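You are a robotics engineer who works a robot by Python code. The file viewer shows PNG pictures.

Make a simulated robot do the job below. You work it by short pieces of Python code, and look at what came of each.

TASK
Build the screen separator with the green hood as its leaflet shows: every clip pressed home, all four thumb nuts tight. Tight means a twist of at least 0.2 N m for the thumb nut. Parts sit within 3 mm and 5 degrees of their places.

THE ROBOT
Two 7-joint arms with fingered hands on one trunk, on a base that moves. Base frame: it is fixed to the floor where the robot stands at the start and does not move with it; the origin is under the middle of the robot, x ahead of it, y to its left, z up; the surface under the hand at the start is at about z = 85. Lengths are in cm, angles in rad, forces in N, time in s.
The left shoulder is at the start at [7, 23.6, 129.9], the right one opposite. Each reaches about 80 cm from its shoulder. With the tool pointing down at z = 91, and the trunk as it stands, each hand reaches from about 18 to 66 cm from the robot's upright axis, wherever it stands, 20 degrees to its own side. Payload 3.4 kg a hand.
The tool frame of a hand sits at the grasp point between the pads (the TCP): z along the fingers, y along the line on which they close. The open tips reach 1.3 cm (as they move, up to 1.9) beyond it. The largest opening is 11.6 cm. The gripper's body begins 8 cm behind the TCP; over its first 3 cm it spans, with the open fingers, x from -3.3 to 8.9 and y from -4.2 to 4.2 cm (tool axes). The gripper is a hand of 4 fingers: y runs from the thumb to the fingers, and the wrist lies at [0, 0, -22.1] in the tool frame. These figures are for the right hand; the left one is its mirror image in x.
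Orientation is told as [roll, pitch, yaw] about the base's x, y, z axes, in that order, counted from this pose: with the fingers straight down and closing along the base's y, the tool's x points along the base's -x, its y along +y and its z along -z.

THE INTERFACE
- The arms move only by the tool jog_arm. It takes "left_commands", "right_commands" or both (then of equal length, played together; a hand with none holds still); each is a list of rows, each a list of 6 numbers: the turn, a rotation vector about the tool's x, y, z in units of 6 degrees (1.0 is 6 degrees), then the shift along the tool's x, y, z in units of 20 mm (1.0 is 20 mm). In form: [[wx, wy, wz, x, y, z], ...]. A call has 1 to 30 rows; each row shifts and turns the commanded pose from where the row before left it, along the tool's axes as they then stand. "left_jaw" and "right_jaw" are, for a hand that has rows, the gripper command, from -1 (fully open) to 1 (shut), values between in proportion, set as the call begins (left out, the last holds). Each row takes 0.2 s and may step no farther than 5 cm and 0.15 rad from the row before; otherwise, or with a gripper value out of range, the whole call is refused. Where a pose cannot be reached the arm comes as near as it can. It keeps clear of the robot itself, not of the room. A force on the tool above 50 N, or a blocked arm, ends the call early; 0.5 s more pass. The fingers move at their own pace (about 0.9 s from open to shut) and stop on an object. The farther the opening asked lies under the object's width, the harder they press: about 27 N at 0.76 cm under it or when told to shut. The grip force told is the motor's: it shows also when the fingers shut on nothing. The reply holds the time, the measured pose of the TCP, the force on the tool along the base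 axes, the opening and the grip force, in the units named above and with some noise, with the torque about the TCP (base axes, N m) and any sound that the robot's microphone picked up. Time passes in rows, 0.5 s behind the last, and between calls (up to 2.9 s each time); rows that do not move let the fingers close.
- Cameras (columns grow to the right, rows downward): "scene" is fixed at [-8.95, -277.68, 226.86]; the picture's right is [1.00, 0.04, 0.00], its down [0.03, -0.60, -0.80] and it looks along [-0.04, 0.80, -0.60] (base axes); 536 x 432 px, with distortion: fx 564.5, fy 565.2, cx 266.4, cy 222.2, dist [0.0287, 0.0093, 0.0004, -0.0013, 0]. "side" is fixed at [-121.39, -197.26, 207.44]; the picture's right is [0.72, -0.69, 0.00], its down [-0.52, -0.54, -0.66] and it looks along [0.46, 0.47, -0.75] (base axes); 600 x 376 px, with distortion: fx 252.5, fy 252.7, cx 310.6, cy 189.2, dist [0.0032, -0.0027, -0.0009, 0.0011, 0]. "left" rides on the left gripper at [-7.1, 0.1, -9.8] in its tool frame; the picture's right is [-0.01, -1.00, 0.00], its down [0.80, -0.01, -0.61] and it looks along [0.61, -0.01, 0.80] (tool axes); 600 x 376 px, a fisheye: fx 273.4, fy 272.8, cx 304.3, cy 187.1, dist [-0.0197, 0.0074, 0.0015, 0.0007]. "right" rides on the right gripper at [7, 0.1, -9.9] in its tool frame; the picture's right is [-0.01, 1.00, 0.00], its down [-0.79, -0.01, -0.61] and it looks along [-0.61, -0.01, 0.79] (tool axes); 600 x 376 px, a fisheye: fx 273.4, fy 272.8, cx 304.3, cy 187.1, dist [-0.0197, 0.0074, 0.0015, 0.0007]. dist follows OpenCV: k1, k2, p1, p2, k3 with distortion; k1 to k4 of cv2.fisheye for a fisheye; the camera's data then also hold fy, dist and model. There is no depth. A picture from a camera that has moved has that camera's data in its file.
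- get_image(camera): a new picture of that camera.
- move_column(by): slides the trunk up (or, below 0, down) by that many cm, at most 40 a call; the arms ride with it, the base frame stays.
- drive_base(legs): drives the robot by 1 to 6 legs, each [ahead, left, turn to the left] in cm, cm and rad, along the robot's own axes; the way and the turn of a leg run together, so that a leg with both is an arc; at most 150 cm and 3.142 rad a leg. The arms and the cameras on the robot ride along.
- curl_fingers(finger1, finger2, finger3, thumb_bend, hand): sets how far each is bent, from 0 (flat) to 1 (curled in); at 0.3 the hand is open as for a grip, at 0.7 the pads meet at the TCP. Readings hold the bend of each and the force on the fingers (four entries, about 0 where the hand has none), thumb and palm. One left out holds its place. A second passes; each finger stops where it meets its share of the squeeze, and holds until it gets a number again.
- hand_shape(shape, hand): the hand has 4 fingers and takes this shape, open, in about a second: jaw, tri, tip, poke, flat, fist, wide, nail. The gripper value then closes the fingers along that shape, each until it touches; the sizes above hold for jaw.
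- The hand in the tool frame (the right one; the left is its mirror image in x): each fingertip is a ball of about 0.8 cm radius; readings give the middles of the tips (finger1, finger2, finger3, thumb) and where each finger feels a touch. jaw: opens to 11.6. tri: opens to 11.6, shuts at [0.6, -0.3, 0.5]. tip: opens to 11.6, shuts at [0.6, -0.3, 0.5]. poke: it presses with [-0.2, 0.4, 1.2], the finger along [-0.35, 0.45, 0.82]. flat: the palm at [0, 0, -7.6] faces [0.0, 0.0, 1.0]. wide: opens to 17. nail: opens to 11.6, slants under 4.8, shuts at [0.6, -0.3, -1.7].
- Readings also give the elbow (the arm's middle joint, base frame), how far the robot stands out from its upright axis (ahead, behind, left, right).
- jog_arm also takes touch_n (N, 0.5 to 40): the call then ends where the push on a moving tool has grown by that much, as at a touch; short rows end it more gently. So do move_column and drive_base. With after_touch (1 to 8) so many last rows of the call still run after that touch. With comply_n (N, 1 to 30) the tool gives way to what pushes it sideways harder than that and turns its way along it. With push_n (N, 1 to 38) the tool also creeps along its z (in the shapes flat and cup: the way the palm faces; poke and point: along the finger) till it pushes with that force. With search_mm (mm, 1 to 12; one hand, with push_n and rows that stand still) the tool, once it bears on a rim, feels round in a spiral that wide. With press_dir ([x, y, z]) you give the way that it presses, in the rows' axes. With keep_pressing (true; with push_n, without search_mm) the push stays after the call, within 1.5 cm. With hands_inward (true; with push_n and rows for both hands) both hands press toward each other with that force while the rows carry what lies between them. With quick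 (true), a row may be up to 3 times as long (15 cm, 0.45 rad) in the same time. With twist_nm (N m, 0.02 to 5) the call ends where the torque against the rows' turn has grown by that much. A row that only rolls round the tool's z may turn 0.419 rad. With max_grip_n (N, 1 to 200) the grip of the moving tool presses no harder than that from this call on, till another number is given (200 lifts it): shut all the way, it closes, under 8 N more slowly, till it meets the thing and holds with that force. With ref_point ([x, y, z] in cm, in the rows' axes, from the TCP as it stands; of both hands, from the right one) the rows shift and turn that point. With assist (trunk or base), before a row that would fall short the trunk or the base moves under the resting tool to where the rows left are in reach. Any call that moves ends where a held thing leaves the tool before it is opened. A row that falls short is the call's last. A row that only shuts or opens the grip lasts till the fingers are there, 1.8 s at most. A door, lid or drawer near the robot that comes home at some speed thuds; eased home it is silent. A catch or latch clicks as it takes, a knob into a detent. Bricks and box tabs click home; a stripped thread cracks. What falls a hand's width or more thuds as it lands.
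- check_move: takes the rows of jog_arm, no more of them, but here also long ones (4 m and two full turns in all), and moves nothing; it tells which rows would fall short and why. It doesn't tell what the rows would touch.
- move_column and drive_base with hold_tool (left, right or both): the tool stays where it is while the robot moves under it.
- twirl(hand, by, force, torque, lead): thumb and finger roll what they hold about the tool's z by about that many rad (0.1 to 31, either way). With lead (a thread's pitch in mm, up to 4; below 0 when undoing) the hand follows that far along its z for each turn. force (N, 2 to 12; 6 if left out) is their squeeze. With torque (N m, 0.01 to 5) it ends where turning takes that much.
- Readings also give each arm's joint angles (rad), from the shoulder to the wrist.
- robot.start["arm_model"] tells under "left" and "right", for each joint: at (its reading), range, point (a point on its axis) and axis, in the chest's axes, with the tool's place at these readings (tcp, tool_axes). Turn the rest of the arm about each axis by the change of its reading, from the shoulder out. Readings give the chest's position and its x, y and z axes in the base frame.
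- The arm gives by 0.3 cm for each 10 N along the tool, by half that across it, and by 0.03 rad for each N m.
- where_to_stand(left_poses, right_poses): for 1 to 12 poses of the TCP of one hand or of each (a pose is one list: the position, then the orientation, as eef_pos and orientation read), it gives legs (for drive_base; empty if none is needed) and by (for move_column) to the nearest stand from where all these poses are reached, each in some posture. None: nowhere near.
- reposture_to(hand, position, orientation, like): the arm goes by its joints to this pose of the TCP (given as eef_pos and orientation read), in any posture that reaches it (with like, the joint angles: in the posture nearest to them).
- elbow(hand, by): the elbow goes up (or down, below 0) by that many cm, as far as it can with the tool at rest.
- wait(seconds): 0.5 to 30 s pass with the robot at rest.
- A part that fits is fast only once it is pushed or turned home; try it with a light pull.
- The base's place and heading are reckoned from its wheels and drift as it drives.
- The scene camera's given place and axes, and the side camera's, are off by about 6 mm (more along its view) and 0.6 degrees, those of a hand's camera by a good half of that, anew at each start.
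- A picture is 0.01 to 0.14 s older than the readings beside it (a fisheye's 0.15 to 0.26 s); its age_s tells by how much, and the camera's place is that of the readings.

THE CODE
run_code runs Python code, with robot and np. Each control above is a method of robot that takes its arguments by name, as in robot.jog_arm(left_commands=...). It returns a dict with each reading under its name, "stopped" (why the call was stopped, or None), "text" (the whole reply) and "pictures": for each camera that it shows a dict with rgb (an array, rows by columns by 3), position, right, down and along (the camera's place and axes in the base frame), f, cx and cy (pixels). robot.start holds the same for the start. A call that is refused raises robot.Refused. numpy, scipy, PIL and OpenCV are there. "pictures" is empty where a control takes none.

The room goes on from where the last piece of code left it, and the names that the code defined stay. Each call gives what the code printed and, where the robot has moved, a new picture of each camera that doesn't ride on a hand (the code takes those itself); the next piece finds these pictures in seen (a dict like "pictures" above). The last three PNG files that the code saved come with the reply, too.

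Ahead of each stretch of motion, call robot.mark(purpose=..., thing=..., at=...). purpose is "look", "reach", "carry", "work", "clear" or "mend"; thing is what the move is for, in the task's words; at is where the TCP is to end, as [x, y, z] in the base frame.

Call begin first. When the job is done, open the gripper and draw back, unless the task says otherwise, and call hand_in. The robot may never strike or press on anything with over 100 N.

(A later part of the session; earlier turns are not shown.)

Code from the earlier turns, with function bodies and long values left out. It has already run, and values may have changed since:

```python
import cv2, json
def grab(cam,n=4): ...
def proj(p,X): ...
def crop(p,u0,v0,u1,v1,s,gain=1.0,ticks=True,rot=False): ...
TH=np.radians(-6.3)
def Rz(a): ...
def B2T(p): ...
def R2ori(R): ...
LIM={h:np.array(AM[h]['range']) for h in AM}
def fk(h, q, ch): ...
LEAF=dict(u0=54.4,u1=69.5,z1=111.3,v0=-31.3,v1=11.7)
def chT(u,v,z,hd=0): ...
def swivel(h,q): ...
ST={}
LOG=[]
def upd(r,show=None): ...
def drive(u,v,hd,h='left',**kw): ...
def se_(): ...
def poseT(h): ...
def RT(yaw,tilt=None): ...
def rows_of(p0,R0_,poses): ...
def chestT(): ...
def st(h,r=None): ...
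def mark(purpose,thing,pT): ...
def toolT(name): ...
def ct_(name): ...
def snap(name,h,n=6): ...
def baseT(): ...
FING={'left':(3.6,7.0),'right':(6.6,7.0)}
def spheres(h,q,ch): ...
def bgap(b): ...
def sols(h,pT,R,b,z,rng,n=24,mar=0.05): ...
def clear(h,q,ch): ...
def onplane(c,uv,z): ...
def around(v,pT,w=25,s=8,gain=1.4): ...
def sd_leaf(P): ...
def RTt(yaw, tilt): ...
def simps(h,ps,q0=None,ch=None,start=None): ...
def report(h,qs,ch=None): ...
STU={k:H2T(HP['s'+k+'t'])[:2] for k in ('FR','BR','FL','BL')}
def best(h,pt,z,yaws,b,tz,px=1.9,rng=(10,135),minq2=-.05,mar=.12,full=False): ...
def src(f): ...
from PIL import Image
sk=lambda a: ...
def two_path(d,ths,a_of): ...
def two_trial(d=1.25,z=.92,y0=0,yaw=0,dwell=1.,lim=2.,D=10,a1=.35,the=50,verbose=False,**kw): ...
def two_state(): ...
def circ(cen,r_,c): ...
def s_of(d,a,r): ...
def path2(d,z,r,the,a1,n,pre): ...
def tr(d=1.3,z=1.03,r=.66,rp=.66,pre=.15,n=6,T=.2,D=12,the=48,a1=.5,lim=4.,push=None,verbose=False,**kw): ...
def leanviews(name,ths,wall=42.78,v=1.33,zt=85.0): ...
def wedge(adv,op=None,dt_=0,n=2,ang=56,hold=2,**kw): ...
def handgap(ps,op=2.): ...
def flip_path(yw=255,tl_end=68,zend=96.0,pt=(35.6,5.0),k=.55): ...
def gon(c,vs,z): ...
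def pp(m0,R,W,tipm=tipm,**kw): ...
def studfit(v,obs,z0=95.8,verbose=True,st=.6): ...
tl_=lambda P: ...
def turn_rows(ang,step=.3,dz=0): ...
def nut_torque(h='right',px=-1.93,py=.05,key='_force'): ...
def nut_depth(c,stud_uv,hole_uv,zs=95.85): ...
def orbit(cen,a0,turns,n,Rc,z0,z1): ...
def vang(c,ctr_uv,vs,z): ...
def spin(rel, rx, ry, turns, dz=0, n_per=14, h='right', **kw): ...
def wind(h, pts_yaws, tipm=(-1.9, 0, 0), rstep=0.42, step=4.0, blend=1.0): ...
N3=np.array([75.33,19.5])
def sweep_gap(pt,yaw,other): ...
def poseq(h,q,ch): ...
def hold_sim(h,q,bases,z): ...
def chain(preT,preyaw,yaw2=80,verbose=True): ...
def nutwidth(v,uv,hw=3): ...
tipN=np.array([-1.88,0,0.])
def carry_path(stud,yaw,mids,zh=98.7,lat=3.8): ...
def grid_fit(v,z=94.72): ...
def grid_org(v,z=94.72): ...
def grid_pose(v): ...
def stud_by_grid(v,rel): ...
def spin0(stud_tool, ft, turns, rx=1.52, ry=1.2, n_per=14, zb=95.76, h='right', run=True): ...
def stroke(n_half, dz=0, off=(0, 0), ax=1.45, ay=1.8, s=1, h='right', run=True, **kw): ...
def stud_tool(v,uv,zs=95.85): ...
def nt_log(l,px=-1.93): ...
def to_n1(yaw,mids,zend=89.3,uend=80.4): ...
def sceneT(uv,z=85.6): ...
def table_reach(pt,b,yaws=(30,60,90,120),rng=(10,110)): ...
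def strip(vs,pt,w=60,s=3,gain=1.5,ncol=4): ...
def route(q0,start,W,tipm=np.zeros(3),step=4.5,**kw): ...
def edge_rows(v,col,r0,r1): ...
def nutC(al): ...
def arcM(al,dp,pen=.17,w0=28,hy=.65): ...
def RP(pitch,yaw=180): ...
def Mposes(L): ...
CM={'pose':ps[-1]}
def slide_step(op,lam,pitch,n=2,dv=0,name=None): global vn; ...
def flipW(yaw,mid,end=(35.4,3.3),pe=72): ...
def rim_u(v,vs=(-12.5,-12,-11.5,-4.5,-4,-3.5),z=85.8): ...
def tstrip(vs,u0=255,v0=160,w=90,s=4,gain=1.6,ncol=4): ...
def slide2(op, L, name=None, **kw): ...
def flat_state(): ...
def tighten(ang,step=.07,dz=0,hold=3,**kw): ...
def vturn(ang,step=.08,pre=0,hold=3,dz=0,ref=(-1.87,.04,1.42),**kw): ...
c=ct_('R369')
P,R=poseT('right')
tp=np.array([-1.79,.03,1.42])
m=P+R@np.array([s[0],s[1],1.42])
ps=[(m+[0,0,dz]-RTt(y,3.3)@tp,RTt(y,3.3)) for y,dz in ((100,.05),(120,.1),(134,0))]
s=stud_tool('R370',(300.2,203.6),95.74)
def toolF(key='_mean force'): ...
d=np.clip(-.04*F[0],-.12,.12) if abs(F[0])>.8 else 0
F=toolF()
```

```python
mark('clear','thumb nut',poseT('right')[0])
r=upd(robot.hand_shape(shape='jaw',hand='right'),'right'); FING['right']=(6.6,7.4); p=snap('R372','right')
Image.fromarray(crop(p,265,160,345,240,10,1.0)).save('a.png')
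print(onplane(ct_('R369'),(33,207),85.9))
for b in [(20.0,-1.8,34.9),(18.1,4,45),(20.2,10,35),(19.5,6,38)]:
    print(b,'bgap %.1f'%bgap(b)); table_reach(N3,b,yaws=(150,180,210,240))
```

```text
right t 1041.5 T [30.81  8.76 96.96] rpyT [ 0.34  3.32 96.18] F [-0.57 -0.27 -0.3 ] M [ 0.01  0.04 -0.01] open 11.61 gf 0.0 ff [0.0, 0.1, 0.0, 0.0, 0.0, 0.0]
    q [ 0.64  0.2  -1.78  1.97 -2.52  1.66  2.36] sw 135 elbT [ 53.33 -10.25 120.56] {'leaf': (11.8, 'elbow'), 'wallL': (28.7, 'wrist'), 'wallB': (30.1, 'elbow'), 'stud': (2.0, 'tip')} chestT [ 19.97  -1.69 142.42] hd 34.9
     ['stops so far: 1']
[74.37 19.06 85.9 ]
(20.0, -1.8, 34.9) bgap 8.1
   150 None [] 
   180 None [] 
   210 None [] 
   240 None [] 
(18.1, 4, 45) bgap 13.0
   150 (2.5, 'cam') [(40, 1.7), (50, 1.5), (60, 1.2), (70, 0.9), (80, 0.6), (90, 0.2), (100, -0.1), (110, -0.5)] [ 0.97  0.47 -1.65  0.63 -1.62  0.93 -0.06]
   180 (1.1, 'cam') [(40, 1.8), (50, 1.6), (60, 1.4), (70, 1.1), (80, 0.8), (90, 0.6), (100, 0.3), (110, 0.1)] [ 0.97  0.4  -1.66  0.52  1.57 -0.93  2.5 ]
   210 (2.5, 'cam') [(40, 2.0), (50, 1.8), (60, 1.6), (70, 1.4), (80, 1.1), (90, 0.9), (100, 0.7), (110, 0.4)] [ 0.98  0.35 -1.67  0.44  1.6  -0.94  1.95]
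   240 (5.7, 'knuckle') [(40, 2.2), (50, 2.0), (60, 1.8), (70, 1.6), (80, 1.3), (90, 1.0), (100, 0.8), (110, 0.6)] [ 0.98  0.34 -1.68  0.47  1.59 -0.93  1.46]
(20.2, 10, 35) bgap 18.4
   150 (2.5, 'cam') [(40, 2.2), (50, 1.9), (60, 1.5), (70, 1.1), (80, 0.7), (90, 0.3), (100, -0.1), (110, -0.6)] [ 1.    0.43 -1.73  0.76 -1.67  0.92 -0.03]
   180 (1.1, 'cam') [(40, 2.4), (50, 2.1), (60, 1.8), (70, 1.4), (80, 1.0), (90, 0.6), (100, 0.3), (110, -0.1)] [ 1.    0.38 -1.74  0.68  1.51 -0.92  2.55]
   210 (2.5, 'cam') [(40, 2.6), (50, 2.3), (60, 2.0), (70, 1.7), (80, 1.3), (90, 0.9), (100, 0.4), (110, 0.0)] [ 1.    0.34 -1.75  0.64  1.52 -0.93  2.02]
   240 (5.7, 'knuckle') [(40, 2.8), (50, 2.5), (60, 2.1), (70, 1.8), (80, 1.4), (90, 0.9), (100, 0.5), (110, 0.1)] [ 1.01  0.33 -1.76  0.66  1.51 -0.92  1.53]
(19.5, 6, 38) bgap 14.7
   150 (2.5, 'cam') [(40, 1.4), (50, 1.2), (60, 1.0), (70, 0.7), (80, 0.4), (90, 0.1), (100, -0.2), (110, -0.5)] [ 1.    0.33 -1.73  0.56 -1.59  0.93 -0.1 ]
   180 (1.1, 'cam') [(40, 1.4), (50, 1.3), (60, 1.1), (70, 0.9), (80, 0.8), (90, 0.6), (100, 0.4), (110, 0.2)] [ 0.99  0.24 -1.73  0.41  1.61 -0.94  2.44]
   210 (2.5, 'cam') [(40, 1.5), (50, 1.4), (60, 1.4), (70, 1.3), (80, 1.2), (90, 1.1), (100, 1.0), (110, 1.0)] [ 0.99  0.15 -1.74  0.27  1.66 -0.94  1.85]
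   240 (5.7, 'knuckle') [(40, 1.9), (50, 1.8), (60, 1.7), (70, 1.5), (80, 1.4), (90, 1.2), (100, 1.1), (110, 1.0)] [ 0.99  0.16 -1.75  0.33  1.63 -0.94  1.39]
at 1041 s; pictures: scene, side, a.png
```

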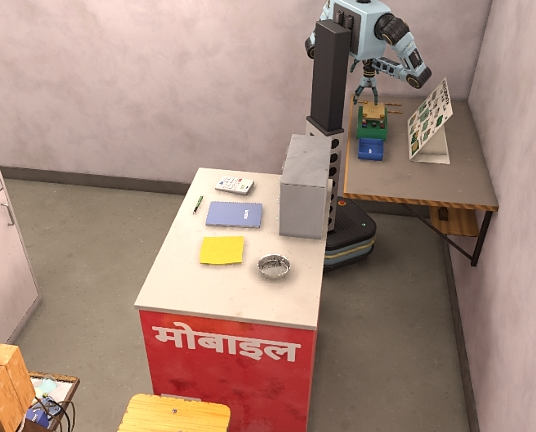

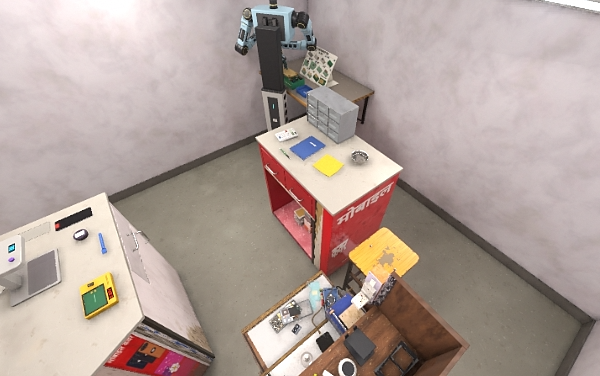

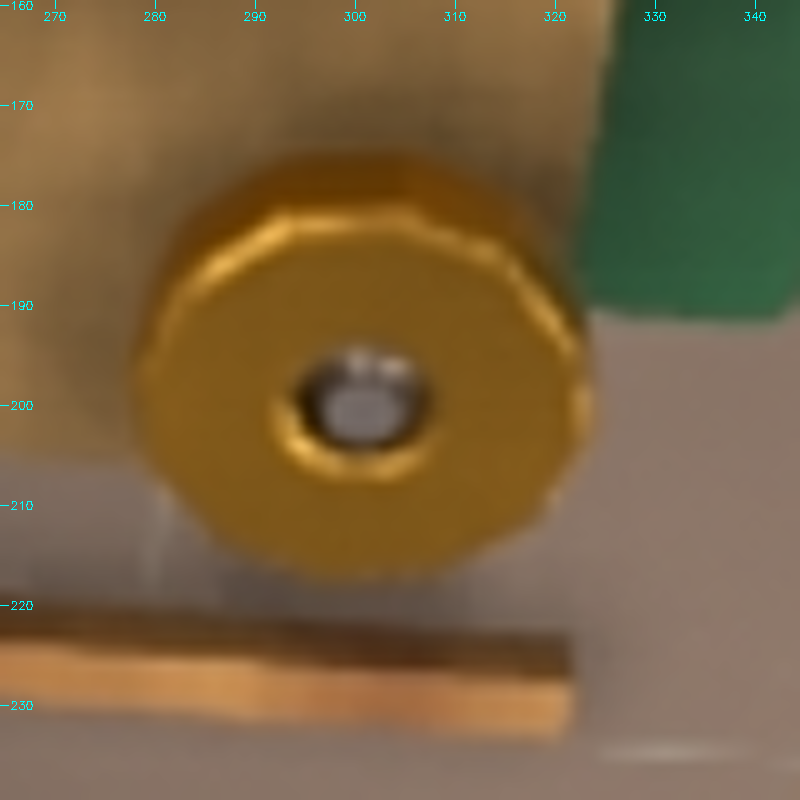

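```python
ql=np.array(ST['left_joint angles']); print('left',poseT('left')[0],clear('left',ql,chestT()))
bcur=(20.0,-1.8,34.9)
for b in [(18.1,4,45),(18.1,8,45),(18.1,11,45),(20.2,10,35),(20.2,13,35),(19.2,8,40),(19.2,12,40),(17,8,52),(17,12,52),(21.5,12,28)]:
    bs=[tuple(np.array(bcur)+(np.array(b)-np.array(bcur))*f) for f in np.linspace(0,1,7)]
    hs=hold_sim('left',ql,bs,142.4); qL,chL=hs[-1]; cl=clear('left',qL,chL); mg=np.minimum(qL-LIM['left'][:,0],LIM['left'][:,1]-qL); tl=fk('left',qL,chL)[0]
    out=[best('right',N3,87.2,(y,),b,142.4,rng=(20,100),full=True) for y in (180,210,240,270)]
    bl=[best('right',STU['BL'],97.1,(y,),b,142.4,rng=(20,160),minq2=-.3,mar=.05) for y in (280,180,90)]
    print(b,'ulim %.1f'%(22.3+5.5*np.cos(np.radians(b[2]))-10.7*np.sin(np.radians(b[2]))),'L wall',cl['wallL'],'mg %.2f j%d'%(mg.min(),mg.argmin()+1),'err %.1f'%np.linalg.norm(B2T(tl)-poseT('left')[0]),'|',[(o[0],o[1],o[2],round(o[3][3],2)) if o else None for o in out],'BL',bl)
```

```text
left [ 29.04  32.41 104.19] {'leaf': (30.4, 'tip'), 'wallL': (6.2, 'hand'), 'wallB': (53.1, 'tip'), 'stud': (20.8, 'tip')}
(18.1, 4, 45) ulim 18.6 L wall (4.3, 'elbow') mg 0.02 j6 err 0.3 | [(1.3, 180, 45, np.float64(0.87)), (0.8, 210, 45, np.float64(0.9)), (0.7, 240, 45, np.float64(0.89)), (1.0, 270, 45, np.float64(0.84))] BL [10.9, 15.4, 11.4]
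(18.1, 8, 45) ulim 18.6 L wall (-0.2, 'elbow') mg 0.02 j6 err 0.3 | [(1.7, 180, 45, np.float64(1.04)), (1.3, 210, 45, np.float64(1.06)), (1.2, 240, 45, np.float64(1.05)), (1.4, 270, 45, np.float64(1.01))] BL [10.9, 15.4, 11.4]
(18.1, 11, 45) ulim 18.6 L wall (-3.7, 'elbow') mg 0.02 j6 err 0.3 | [(2.0, 180, 45, np.float64(1.14)), (1.5, 210, 45, np.float64(1.16)), (1.4, 240, 45, np.float64(1.14)), (1.7, 270, 45, np.float64(1.1))] BL [10.9, 13.6, 11.4]
(20.2, 10, 35) ulim 20.7 L wall (-21.1, 'elbow') mg 0.02 j4 err 0.7 | [(1.5, 180, 45, np.float64(0.97)), (1.1, 210, 45, np.float64(0.99)), (1.0, 240, 45, np.float64(0.98)), (1.2, 270, 45, np.float64(0.93))] BL [10.9, 15.4, 11.3]
(20.2, 13, 35) ulim 20.7 L wall (-22.2, 'elbow') mg 0.02 j4 err 0.5 | [(1.8, 180, 45, np.float64(1.08)), (1.3, 210, 45, np.float64(1.1)), (1.2, 240, 45, np.float64(1.08)), (1.5, 270, 45, np.float64(1.04))] BL [10.9, 13.4, 11.3]
(19.2, 8, 40) ulim 19.6 L wall (3.9, 'elbow') mg 0.02 j6 err 0.3 | [(1.5, 180, 45, np.float64(0.97)), (1.1, 210, 45, np.float64(0.99)), (1.0, 240, 45, np.float64(0.98)), (1.3, 270, 45, np.float64(0.93))] BL [10.9, 15.4, 11.3]
(19.2, 12, 40) ulim 19.6 L wall (2.6, 'upper') mg 0.02 j6 err 0.3 | [(1.9, 180, 45, np.float64(1.12)), (1.4, 210, 45, np.float64(1.13)), (1.3, 240, 45, np.float64(1.12)), (1.6, 270, 45, np.float64(1.08))] BL [10.9, 13.5, 11.3]
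(17, 8, 52) ulim 17.3 L wall (-0.0, 'elbow') mg 0.02 j6 err 0.3 | [(2.0, 180, 45, np.float64(1.15)), (1.5, 210, 45, np.float64(1.16)), (1.4, 240, 45, np.float64(1.15)), (1.7, 270, 45, np.float64(1.1))] BL [10.9, 15.4, 11.4]
(17, 12, 52) ulim 17.3 L wall (-4.1, 'elbow') mg 0.02 j6 err 0.3 | [(2.2, 180, 45, np.float64(1.25)), (1.7, 210, 45, np.float64(1.26)), (1.6, 240, 45, np.float64(1.24)), (1.9, 270, 45, np.float64(1.2))] BL [None, None, 11.4]
(21.5, 12, 28) ulim 22.1 L wall (-20.7, 'elbow') mg 0.02 j4 err 4.5 | [(0.8, 180, 60, np.float64(0.91)), (0.3, 210, 60, np.float64(0.94)), (0.2, 240, 60, np.float64(0.92)), (1.0, 270, 45, np.float64(0.87))] BL [10.9, 15.4, 11.3]
at 1041 s; pictures: none, as the robot has not moved
```

```python
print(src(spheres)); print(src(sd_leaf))
for b in [(18.1,4,45),(19.2,8,40),(19.2,11,40)]:
  for yaw,pt in ((150,3),(180,3),(210,3),(240,3),(270,3)):
    Rr=RTt(yaw,pt); pT=np.r_[N3,85.75]-Rr@[-1.87,0,1.42]; o,ch=sols('right',pT,Rr,b,142.5,(-40,80),n=36,mar=.05); out=[]
    for s_,q in o:
        if q[5]<0: continue
        cl=clear('right',q,ch); out.append((s_,cl['leaf'][0],cl['leaf'][1][:2],round(float(q[1]),2),round(float(q[2]),2),round(float(q[6]),1)))
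    print(b,yaw,clear('right',o[0][1],ch)['wallB'] if o else None,out[:7])
```

```text
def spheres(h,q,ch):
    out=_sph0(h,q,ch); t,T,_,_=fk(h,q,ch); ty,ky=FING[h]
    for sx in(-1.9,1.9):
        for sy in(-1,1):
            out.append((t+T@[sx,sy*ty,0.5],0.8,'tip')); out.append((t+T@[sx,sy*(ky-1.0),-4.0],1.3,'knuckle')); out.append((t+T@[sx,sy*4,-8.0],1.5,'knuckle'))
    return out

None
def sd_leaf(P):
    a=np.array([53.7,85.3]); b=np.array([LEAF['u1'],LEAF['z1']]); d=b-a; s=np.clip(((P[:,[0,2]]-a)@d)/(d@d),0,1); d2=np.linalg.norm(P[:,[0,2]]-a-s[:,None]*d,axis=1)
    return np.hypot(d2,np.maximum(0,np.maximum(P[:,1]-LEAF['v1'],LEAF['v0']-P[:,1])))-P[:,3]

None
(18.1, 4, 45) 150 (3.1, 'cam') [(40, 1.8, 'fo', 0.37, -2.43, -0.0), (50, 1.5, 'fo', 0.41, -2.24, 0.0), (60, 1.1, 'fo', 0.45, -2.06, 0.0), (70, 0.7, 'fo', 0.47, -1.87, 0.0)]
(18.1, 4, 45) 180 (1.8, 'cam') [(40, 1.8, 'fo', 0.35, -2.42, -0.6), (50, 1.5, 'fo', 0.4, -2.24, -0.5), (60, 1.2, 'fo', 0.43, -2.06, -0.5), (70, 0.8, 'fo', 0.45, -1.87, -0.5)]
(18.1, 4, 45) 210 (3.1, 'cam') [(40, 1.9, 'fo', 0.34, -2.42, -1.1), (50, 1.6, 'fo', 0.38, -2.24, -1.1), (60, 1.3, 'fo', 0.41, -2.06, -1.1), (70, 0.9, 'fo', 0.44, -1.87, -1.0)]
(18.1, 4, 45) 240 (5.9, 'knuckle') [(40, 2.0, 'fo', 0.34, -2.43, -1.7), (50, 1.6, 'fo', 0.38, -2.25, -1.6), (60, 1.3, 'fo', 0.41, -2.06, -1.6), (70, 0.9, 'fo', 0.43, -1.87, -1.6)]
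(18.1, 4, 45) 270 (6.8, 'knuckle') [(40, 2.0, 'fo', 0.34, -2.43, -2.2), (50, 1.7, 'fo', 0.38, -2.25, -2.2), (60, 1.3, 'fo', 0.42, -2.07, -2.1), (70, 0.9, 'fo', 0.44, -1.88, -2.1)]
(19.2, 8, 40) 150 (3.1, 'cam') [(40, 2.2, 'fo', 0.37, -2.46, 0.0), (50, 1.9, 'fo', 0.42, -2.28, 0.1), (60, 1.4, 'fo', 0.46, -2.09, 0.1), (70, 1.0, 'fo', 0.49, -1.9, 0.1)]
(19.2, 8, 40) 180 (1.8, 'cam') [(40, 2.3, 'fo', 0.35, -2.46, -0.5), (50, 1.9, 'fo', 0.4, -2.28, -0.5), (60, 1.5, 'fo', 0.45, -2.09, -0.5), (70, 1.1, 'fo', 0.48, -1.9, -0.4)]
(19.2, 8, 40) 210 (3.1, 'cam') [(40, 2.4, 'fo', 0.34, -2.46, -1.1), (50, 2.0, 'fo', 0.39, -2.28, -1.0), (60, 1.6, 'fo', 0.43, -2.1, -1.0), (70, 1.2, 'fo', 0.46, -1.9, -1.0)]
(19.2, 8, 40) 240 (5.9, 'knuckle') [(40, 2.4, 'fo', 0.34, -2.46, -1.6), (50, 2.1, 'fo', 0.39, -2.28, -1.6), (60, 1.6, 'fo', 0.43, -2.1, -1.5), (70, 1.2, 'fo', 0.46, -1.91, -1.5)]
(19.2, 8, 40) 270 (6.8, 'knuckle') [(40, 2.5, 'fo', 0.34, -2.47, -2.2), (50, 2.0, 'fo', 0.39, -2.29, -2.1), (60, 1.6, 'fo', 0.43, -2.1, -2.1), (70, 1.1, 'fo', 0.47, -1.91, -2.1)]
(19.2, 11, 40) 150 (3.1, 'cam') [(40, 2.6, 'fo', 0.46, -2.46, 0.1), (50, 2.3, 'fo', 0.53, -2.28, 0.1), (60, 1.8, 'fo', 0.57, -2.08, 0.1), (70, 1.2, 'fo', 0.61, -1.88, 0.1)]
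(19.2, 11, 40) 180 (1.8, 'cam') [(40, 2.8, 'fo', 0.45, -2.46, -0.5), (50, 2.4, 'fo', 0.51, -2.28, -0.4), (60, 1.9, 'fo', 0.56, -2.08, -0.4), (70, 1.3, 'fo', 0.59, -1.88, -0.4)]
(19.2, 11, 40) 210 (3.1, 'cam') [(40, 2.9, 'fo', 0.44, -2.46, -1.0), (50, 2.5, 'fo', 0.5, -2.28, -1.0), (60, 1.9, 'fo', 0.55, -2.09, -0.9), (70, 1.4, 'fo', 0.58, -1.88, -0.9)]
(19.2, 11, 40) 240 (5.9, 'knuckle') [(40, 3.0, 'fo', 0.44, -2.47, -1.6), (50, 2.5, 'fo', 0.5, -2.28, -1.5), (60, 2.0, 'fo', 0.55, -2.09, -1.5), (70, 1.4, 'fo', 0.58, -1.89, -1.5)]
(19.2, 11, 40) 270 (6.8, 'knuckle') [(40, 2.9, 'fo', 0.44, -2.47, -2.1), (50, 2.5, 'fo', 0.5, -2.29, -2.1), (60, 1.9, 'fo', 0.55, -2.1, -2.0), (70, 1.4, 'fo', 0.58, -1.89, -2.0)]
at 1041 s; pictures: none, as the robot has not moved
```

```python
B3=(18.9,7.,41.); print(baseT(),bgap(B3))
bs=[tuple(np.array(bcur)+(np.array(B3)-np.array(bcur))*f) for f in np.linspace(0,1,9)]
hs=hold_sim('left',ql,bs,142.4); print([clear('left',q,ch)['wallL'] for q,ch in hs], hs[-1][0].round(2), ql.round(2), swivel('left',ql))
start=poseT('right'); q0=np.array(ST['right_joint angles']); m0=start[0]+start[1]@tipN
ps1,qs1=route(q0,start,[(m0+[0,0,3.5],97,3),((40,9,104),130,2),((52,7,107),170,0)],tipm=tipN,blend=2.5); report('right',qs1)
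chs=[chT(b[0],b[1],142.4,np.radians(b[2])) for b in bs]; print([clear('right',qs1[-1],ch)['leaf'] for ch in chs])
ch3=chs[-1]; t,T,_,_=fk('right',qs1[-1],ch3); st3=(B2T(t),Rz(-TH)@T); print(st3[0],np.degrees(R2ori(st3[1])))
W=[((66,20,106),215,0),((74.5,20,100),245,2),((75.3,19.5,92),255,3),((75.3,19.5,87.2),255,3)]
ps3=pp(st3[0]+st3[1]@tipN,st3[1],W,tipm=tipN,step=4.5,rstep=.146,blend=3); qs3=simps('right',ps3,q0=qs1[-1],ch=ch3,start=st3)
print([(round(swivel('right',q)),clear('right',q,ch3)['leaf'][0]) for q in qs3],qs3[-1].round(2))
```

```text
(np.float64(19.521283169366807), np.float64(-1.817813035545377), np.float64(34.87254063706797)) 15.543288155903614
[(6.3, 'hand'), (6.3, 'hand'), (6.3, 'hand'), (6.3, 'hand'), (6.3, 'hand'), (6.3, 'hand'), (5.4, 'elbow'), (3.4, 'elbow')] [-0.24  0.37 -0.61  2.41  0.17 -1.99  0.04] [-0.4   0.38 -0.13  2.43  0.31 -1.94 -0.22] 158.57280755658965
11 sw [134, 131, 126, 121, 116, 112, 107, 103, 100, 97, 96]
   leaf [(11.7, 'el'), (10.9, 'el'), (10.3, 'el'), (10.3, 'el'), (10.9, 'el'), (11.8, 'el'), (12.1, 'ti'), (10.7, 'ti'), (9.5, 'ti'), (8.2, 'ca'), (7.3, 'ca')]
   wall (18.5, 'elbow') q [ 1.2   0.82 -1.68  2.21 -2.    1.43  0.64] {}
right [1.2, 0.82, -1.68, 2.21, -2.0, 1.43, 0.64] sw 96 {'wallL': (28.0, 'knuckle'), 'leaf': (7.3, 'cam')} margin 0.24 j4 minq2 0.19 minq4 2.03
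[(7.3, 'cam'), (7.5, 'cam'), (7.7, 'cam'), (7.8, 'cam'), (8.0, 'cam'), (8.4, 'cam'), (8.9, 'cam'), (9.7, 'cam'), (10.6, 'cam')]
[ 51.69  19.01 107.17] [ -0.17   0.19 176.29]
[(95, 9.1), (92, 5.7), (91, 2.8), (89, 2.1), (88, 1.5), (87, 2.7), (86, 4.4), (85, 5.5), (84, 6.2), (82, 6.6), (81, 5.1), (81, 2.0), (81, 0.5)] [ 0.98  0.46 -1.69  0.76 -1.67  0.88 -1.8 ]
at 1041 s; pictures: none, as the robot has not moved
```

```python
o_,_=sols('right',st3[0],st3[1],B3,142.4,(0,100),n=36,mar=.02)
W=[((60,23,108),205,0),((70,23,104),240,2),((75.3,20.5,97),255,3),((75.3,19.5,92),255,3),((75.3,19.5,87.2),255,3)]
ps3=pp(st3[0]+st3[1]@tipN,st3[1],W,tipm=tipN,step=4.5,rstep=.146,blend=3)
for s_,q in o_:
    if q[5]<0: continue
    qs3=simps('right',ps3,q0=q,ch=ch3,start=st3); e=B2T(fk('right',q,ch3)[2][3])
    print(s_,e.round(1),q.round(2)); print('    ',[(round(swivel('right',q_)),clear('right',q_,ch3)['leaf'][0]) for q_ in qs3])
```

```text
50 [ 64.1   1.8 151.4] [ 2.01  0.44 -2.49  2.21 -1.65  0.77  0.83]
     [(50, 9.4), (50, 6.8), (51, 5.4), (52, 5.5), (52, 5.0), (53, 5.1), (53, 6.5), (54, 7.9), (54, 7.5), (54, 7.2), (53, 6.8), (53, 3.5), (53, 1.8)]
60 [ 65.6  -0.6 148.2] [ 1.89  0.56 -2.36  2.21 -1.73  0.92  0.81]
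     [(59, 9.4), (59, 6.7), (58, 5.4), (59, 5.5), (59, 5.0), (59, 5.1), (59, 6.5), (59, 7.9), (58, 7.5), (58, 7.2), (57, 6.7), (56, 3.3), (57, 1.6)]
70 [ 66.6  -2.8 144.7] [ 1.74  0.67 -2.21  2.21 -1.8   1.06  0.77]
     [(69, 9.3), (68, 6.7), (67, 5.4), (67, 5.5), (66, 4.9), (66, 5.1), (65, 6.5), (65, 7.9), (64, 7.5), (63, 7.2), (62, 6.5), (61, 3.1), (62, 1.4)]
80 [ 66.8  -4.9 141. ] [ 1.56  0.75 -2.03  2.21 -1.88  1.21  0.73]
     [(79, 9.3), (77, 6.7), (76, 5.4), (75, 5.5), (75, 4.9), (74, 5.1), (73, 6.5), (72, 7.9), (71, 7.5), (70, 7.2), (68, 6.2), (67, 2.9), (68, 1.2)]
90 [ 66.4  -6.6 137.1] [ 1.35  0.81 -1.81  2.21 -1.95  1.35  0.68]
     [(89, 9.3), (87, 6.7), (86, 5.4), (85, 5.5), (84, 4.9), (83, 5.1), (82, 6.4), (81, 7.9), (80, 7.5), (78, 7.2), (76, 5.8), (75, 2.5), (76, 0.8)]
100 [ 65.3  -8.1 133.3] [ 1.11  0.83 -1.58  2.21 -2.03  1.48  0.62]
     [(99, 9.3), (97, 6.7), (96, 5.4), (95, 5.4), (94, 4.9), (92, 5.1), (91, 6.4), (90, 7.9), (89, 7.5), (87, 7.2), (86, 5.4), (85, 2.0), (85, 0.4)]
at 1041 s; pictures: none, as the robot has not moved
```

```python
B3=(18.9,6.,41.)
mark('reach','thumb nut',np.r_[N3,87.3]-RT(255)@tipN)
rows=rows_of(*start,ps1); c=robot.check_move(right_commands=rows); print(c['text'][:100])
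assert 'every row is in reach' in c['text']
r=upd(robot.jog_arm(right_commands=rows),'right'); snap('R373','right')
r=drive(*B3,h='right',hold_tool='left'); st('left'); p=snap('R374','right'); print(baseT())
Image.fromarray(cv2.resize(p['rgb'],None,fx=2,fy=2)).save('a.png')
```

```text
every row is in reach
right fingertips at the last pose, as now bent (base frame): [[54.4, -5.9, 106
right t 1044.9 T [ 54.01   6.76 107.2 ] rpyT [  0.11   0.23 169.92] F [-0.16 -0.32 -0.3 ] M [0.01 0.   0.  ] open 11.6 gf 0.0 ff [0.1, 0.0, 0.0, 0.0, 0.0, 0.1]
    q [ 1.25  0.82 -1.72  2.22 -1.99  1.41  0.67] sw 94 elbT [ 65.4  -21.   135.48] {'leaf': (7.6, 'cam'), 'wallL': (28.6, 'knuckle'), 'wallB': (18.1, 'elbow'), 'stud': (15.6, 'tip')} chestT [ 20.1   -1.88 142.5 ] hd 34.9
     ["right joints allow a turn about the tool's z of: [2.443, -3.84]", 'stops so far: 1']
leg [4.32 6.55 0.11]
right t 1047.3 T [ 52.28  18.1  107.18] rpyT [  0.06   0.   176.11] F [-0.22  0.17 -0.8 ] M [ 0.02  0.02 -0.01] open 11.6 gf 0.0 ff [0.1, 0.1, 0.0, 0.1, 0.1, 0.1]
    q [ 1.25  0.82 -1.72  2.23 -1.99  1.41  0.67] sw 94 elbT [ 66.43  -8.15 135.59] {'leaf': (10.1, 'cam'), 'wallL': (17.2, 'knuckle'), 'wallB': (17.1, 'elbow'), 'stud': (14.1, 'tip')} chestT [ 19.36   6.22 142.51] hd 40.9
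     ['stops so far: 1']
odo [19.92, 4.36, 0.59] stance 19
left t 1047.3 T [ 29.14  32.36 104.26] rpyT [ -0.06  -0.06 -90.03] F [ 0.03 -1.    0.9 ] M [-0.01  0.01  0.  ] open 12.94 gf 0.1 ff [0.0, 0.1, 0.0, 0.0, 0.1, 0.0]
    q [-0.32  0.29 -0.52  2.42  0.09 -2.   -0.09] sw 174 elbT [  0.19  29.55 116.47] {'leaf': (30.5, 'tip'), 'wallL': (6.2, 'hand'), 'wallB': (53.1, 'tip'), 'stud': (20.9, 'tip')} chestT [ 19.36   6.22 142.51] hd 40.9
(np.float64(19.20894467201544), np.float64(6.064505447177348), np.float64(40.94589326545469))
at 1047 s; pictures: scene, side, a.png
```

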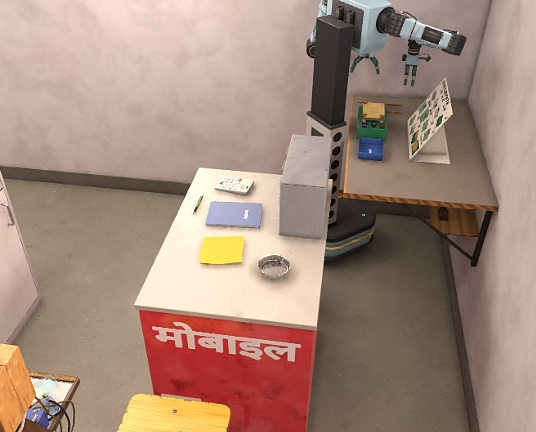

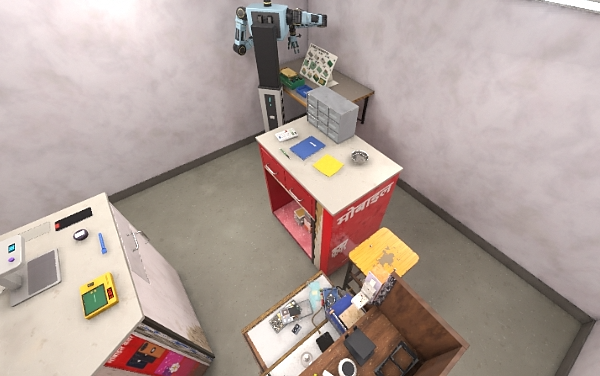

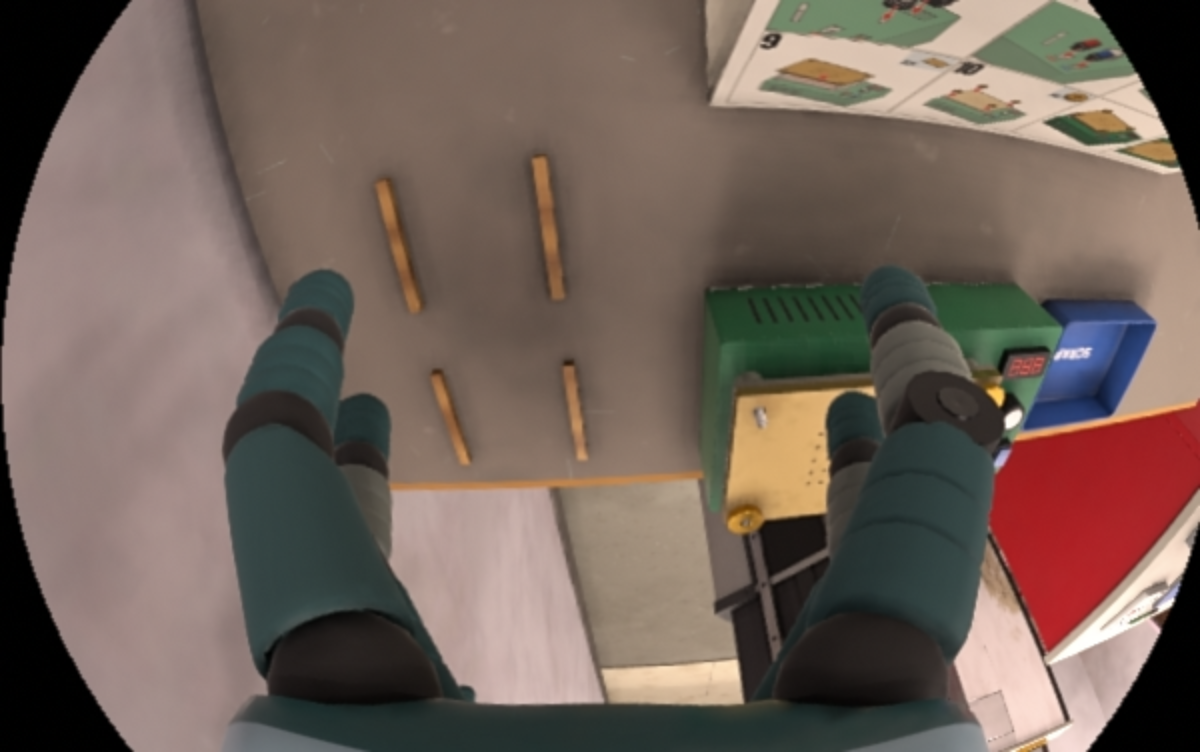

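```python
pts={'FL':np.r_[STU['FL'],95.8],'BL':np.r_[STU['BL'],95.8],'lf':np.array([54.3,11.8,85.1])}
Image.fromarray(np.vstack([np.hstack([around(v,p_,16,12,1.1) for p_ in pts.values()]) for v in ('R373','R374')])).save('a.png')
for v in ('R373','R374'): print([proj(ct_(v),p_).round(1).tolist() for p_ in pts.values()])
print(LEAF)
```

```text
[[306.1, 275.1], [292.7, 231.8], [259.2, 78.7]]
[[373.8, 261.1], [382.5, 212.0], [356.3, 52.9]]
{'u0': 54.3, 'u1': 69.60000000000001, 'z1': 111.5, 'v0': -30.3, 'v1': 11.8}
at 1047 s; pictures: a.png
```

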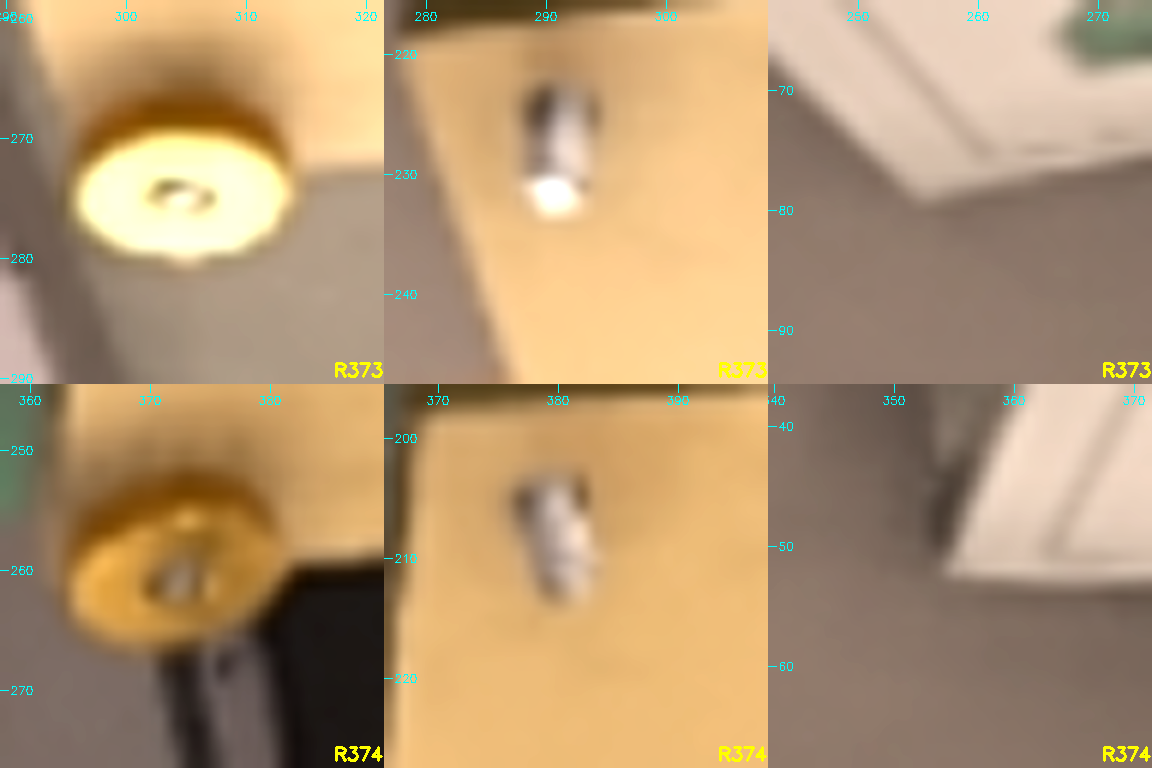

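```python
LEAF['v1']=12.1
start=poseT('right'); q0=np.array(ST['right_joint angles'])
W=[((60,22.5,108),205,0),((70,23,104),240,2),((75.3,20.,97),255,3),((75.3,19.5,95),255,3)]
ps,qs=route(q0,start,W,tipm=tipN,blend=3); report('right',qs)
rows=rows_of(*start,ps); c=robot.check_move(right_commands=rows); print(c['text'][:100])
assert 'every row is in reach' in c['text'] and min(clear('right',q,chestT())['leaf'][0] for q in qs)>3
r=upd(robot.jog_arm(right_commands=rows),'right'); CM['pose']=ps[-1]; p=snap('R375','right')
Image.fromarray(cv2.resize(p['rgb'],None,fx=2,fy=2)).save('a.png'); Image.fromarray(around('R375',np.r_[N3,85.9],25,16,1.3)).save('b.png')
```

```text
12 sw [93, 92, 90, 89, 89, 88, 87, 86, 85, 83, 81, 80]
   leaf [(9.4, 'ti'), (6.7, 'ti'), (5.0, 'ti'), (4.9, 'ti'), (4.3, 'ti'), (4.3, 'kn'), (5.0, 'kn'), (6.8, 'kn'), (7.4, 'ha'), (6.6, 'ha'), (6.2, 'ha'), (5.8, 'ha')]
   wall (6.6, 'knuckle') q [ 1.16  0.66 -1.75  1.18 -1.73  1.   -1.57] {}
right [1.16, 0.66, -1.75, 1.18, -1.73, 1.0, -1.57] sw 80 {'wallL': (8.8, 'cam'), 'leaf': (4.3, 'knuckle')} margin 0.33 j4 minq2 0.66 minq4 1.18
every row is in reach
right fingertips at the last pose, as now bent (base frame): [[84.9, 11.7, 94.
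right t 1050.6 T [75.81 21.29 95.2 ] rpyT [   0.34    2.86 -104.93] F [-0.02  0.2  -0.2 ] M [-0.    0.01  0.  ] open 11.6 gf 0.0 ff [0.0, 0.0, 0.0, 0.0, 0.0, 0.0]
    q [ 1.15  0.67 -1.72  1.19 -1.76  1.01 -1.57] sw 82 elbT [ 65.48  -4.55 132.37] {'leaf': (5.9, 'hand'), 'wallL': (11.1, 'cam'), 'wallB': (6.6, 'knuckle'), 'stud': (29.6, 'knuckle')} chestT [ 19.41   6.26 142.51] hd 40.9
     ["right joints allow a turn about the tool's z of: [4.538, -1.396]", 'stops so far: 1']
at 1051 s; pictures: scene, side, a.png, b.png
```

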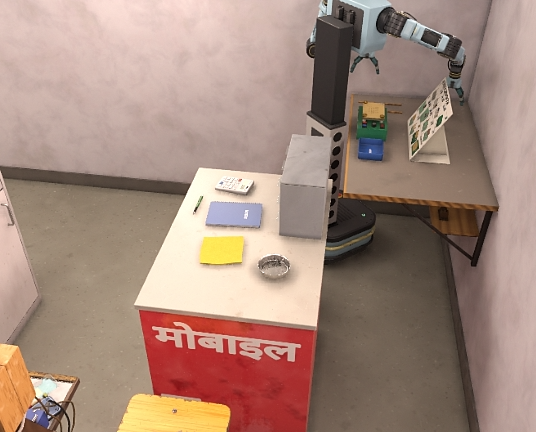

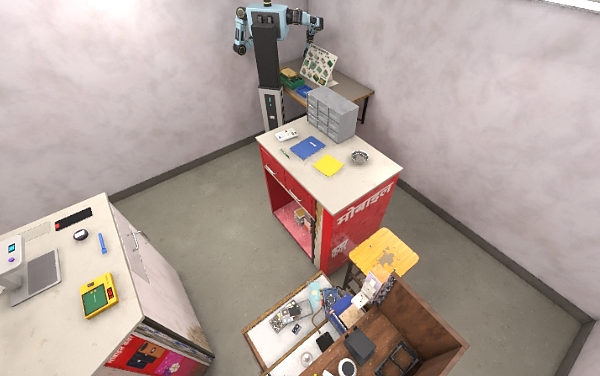

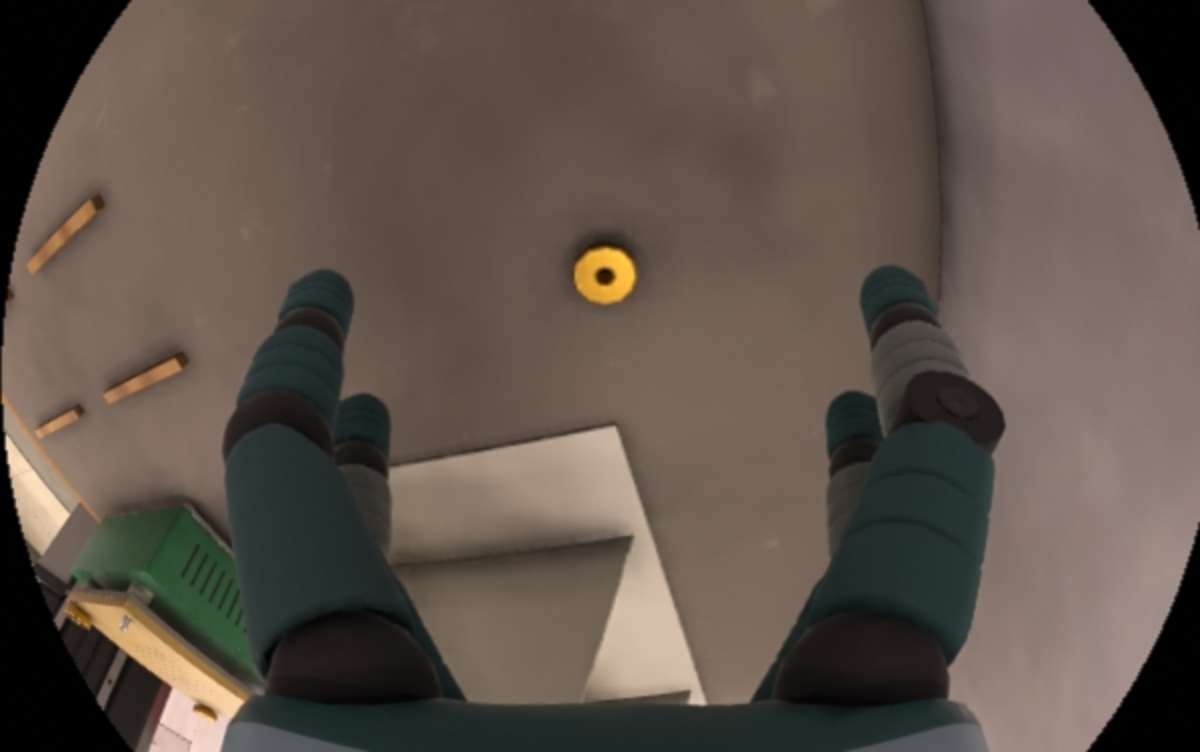

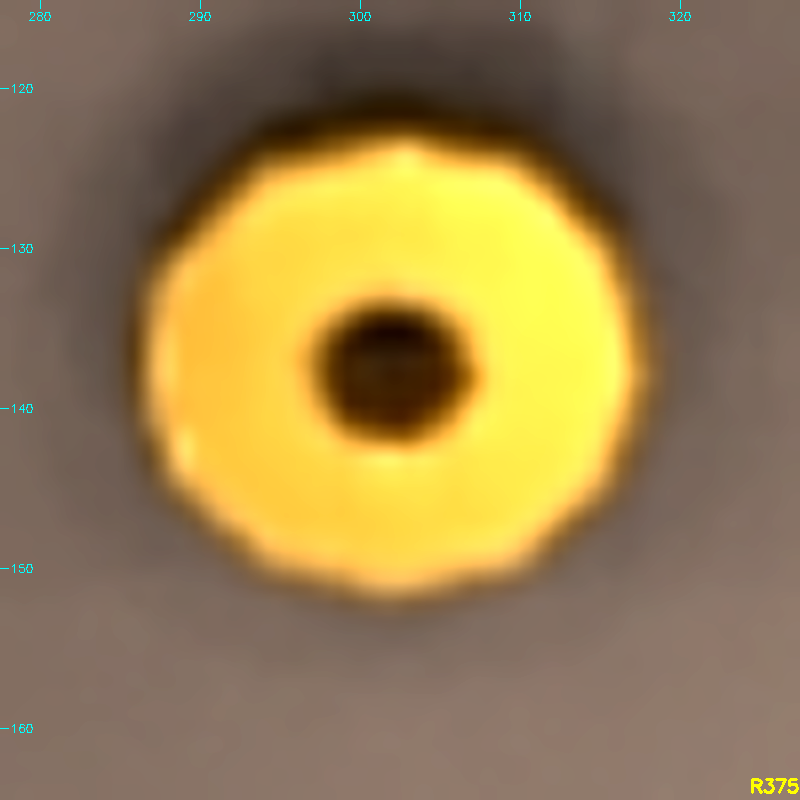

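```python
c=ct_('R375'); n3=onplane(c,(302,137.7),85.9); print(n3)
vang(c,(302,137.6),[(302.7,122.8),(310,124.3),(315.8,130.5),(318,138),(315.5,145),(310,150.2),(302,152),(294,150.3),(288,144.5),(287,131),(293.8,124.3)],85.9)
print(onplane(c,(307.5,212.7),85.0))
P,R=poseT('right'); o_,ch=sols('right',P,R,(19.41,6.26,40.9),142.5,(20,100),n=36,mar=.0)
ch=chestT()
for s_,q in o_:
    if q[5]>0: print(s_,B2T(fk('right',q,ch)[2][3]).round(1),q.round(2))
```

```text
[75.28 19.69 85.9 ]
[12. 16. 14. 13. 13. 14. 15. 15. 13. 18. 14.] [1.22 1.25 1.2  1.23 1.22 1.25 1.25 1.26 1.23 1.26 1.26]
[73.6  11.67 85.  ]
40 [ 65.7   1.9 139.8] [ 1.55  0.43 -2.54  1.16 -1.05  0.65 -1.68]
50 [ 66.1   0.1 138.3] [ 1.48  0.51 -2.36  1.16 -1.25  0.73 -1.62]
60 [ 66.1  -1.5 136.7] [ 1.39  0.58 -2.17  1.16 -1.42  0.82 -1.59]
70 [ 65.9  -2.9 134.8] [ 1.28  0.62 -1.97  1.16 -1.57  0.91 -1.58]
80 [ 65.4  -4.1 132.9] [ 1.16  0.65 -1.76  1.16 -1.72  1.   -1.59]
90 [ 64.7  -4.9 130.8] [ 1.04  0.66 -1.54  1.16 -1.86  1.09 -1.61]
100 [ 63.6  -5.5 128.8] [ 0.91  0.65 -1.32  1.16 -1.99  1.17 -1.65]
at 1051 s; pictures: none, as the robot has not moved
```

```python
print(LOG[388].get('right_touch'),LOG[387].get('right_touch'))
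r=upd(robot.elbow(hand='right',by=7),'right')
start=poseT('right'); q0=np.array(ST['right_joint angles']); tpF=np.array([-1.82,0,1.42])
W=[((75.28,19.69,89.5),267,3),((75.28,19.69,86.7),269,3)]
ps,qs=route(q0,start,W,tipm=tpF,step=2.5,blend=1); report('right',qs)
Rr=RTt(269,3); qf=simps('right',[(np.array([75.28,19.69,85.8])-Rr@tpF,Rr)],q0=qs[-1],start=ps[-1])[-1]; print('final',clear('right',qf,chestT()))
rows=rows_of(*start,ps); c=robot.check_move(right_commands=rows); print(c['text'][:100])
assert 'every row is in reach' in c['text'] and clear('right',qf,chestT())['leaf'][0]>1.3
r=upd(robot.jog_arm(right_commands=rows),'right'); CM['pose']=ps[-1]; p=snap('R376','right')
Image.fromarray(crop(p,265,150,345,230,10,1.2)).save('a.png'); ps_=grab('scene'); Image.fromarray(crop(ps_,400,20,490,130,8,1.1)).save('b.png')
```

```text
[None, [-1.98, 1.3, 1.45], [-1.98, -1.48, 1.64], None] [None, [-2.03, 1.2, 1.58], [-2.01, -1.26, 1.39], None]
right t 1051.9 T [75.74 21.28 95.25] rpyT [   0.4     3.04 -104.99] F [-0.36  0.46 -0.6 ] M [ 0.04  0.02 -0.03] open 11.6 gf 0.1 ff [0.1, 0.0, 0.1, 0.0, 0.0, 0.1]
    q [ 1.53  0.48 -2.47  1.19 -1.17  0.67 -1.62] sw 45 elbT [ 66.16   0.83 139.29] {'leaf': (5.8, 'hand'), 'wallL': (11.2, 'cam'), 'wallB': (6.5, 'knuckle'), 'stud': (29.6, 'knuckle')} chestT [ 19.46   6.2  142.64] hd 40.9
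     ['stops so far: 1']
4 sw [45, 46, 47, 48]
   leaf [(5.9, 'ha'), (5.1, 'fo'), (3.4, 'fo'), (2.5, 'fo')]
   wall (6.6, 'knuckle') q [ 1.25  0.38 -2.34  0.85 -1.12  0.67 -2.03] {'table': 1.78}
right [1.25, 0.38, -2.34, 0.85, -1.12, 0.67, -2.03] sw 48 {'wallL': (10.8, 'cam'), 'leaf': (2.5, 'fore')} margin 0.12 j3 minq2 0.38 minq4 0.85
final {'leaf': (1.9, 'fore'), 'wallL': (10.8, 'cam'), 'wallB': (7.1, 'knuckle'), 'stud': (28.8, 'knuckle')}
every row is in reach
right fingertips at the last pose, as now bent (base frame): [[84.4, 13.6, 87.
right t 1053.2 T [75.39 21.4  88.14] rpyT [ -0.52   2.75 -91.29] F [-0.19 -0.12 -0.4 ] M [-0.04  0.02 -0.01] open 11.6 gf 0.0 ff [0.0, 0.0, 0.0, 0.0, 0.0, 0.0]
    q [ 1.2   0.41 -2.2   0.84 -1.25  0.73 -2.01] sw 56 elbT [ 63.77   1.39 131.32] {'leaf': (2.4, 'fore'), 'wallL': (10.7, 'cam'), 'wallB': (7.0, 'knuckle'), 'stud': (28.9, 'knuckle')} chestT [ 19.42   6.28 142.4 ] hd 40.9
     ["right joints allow a turn about the tool's z of: [5.061, -0.873]", 'stops so far: 1']
at 1053 s; pictures: scene, side, a.png, b.png
```

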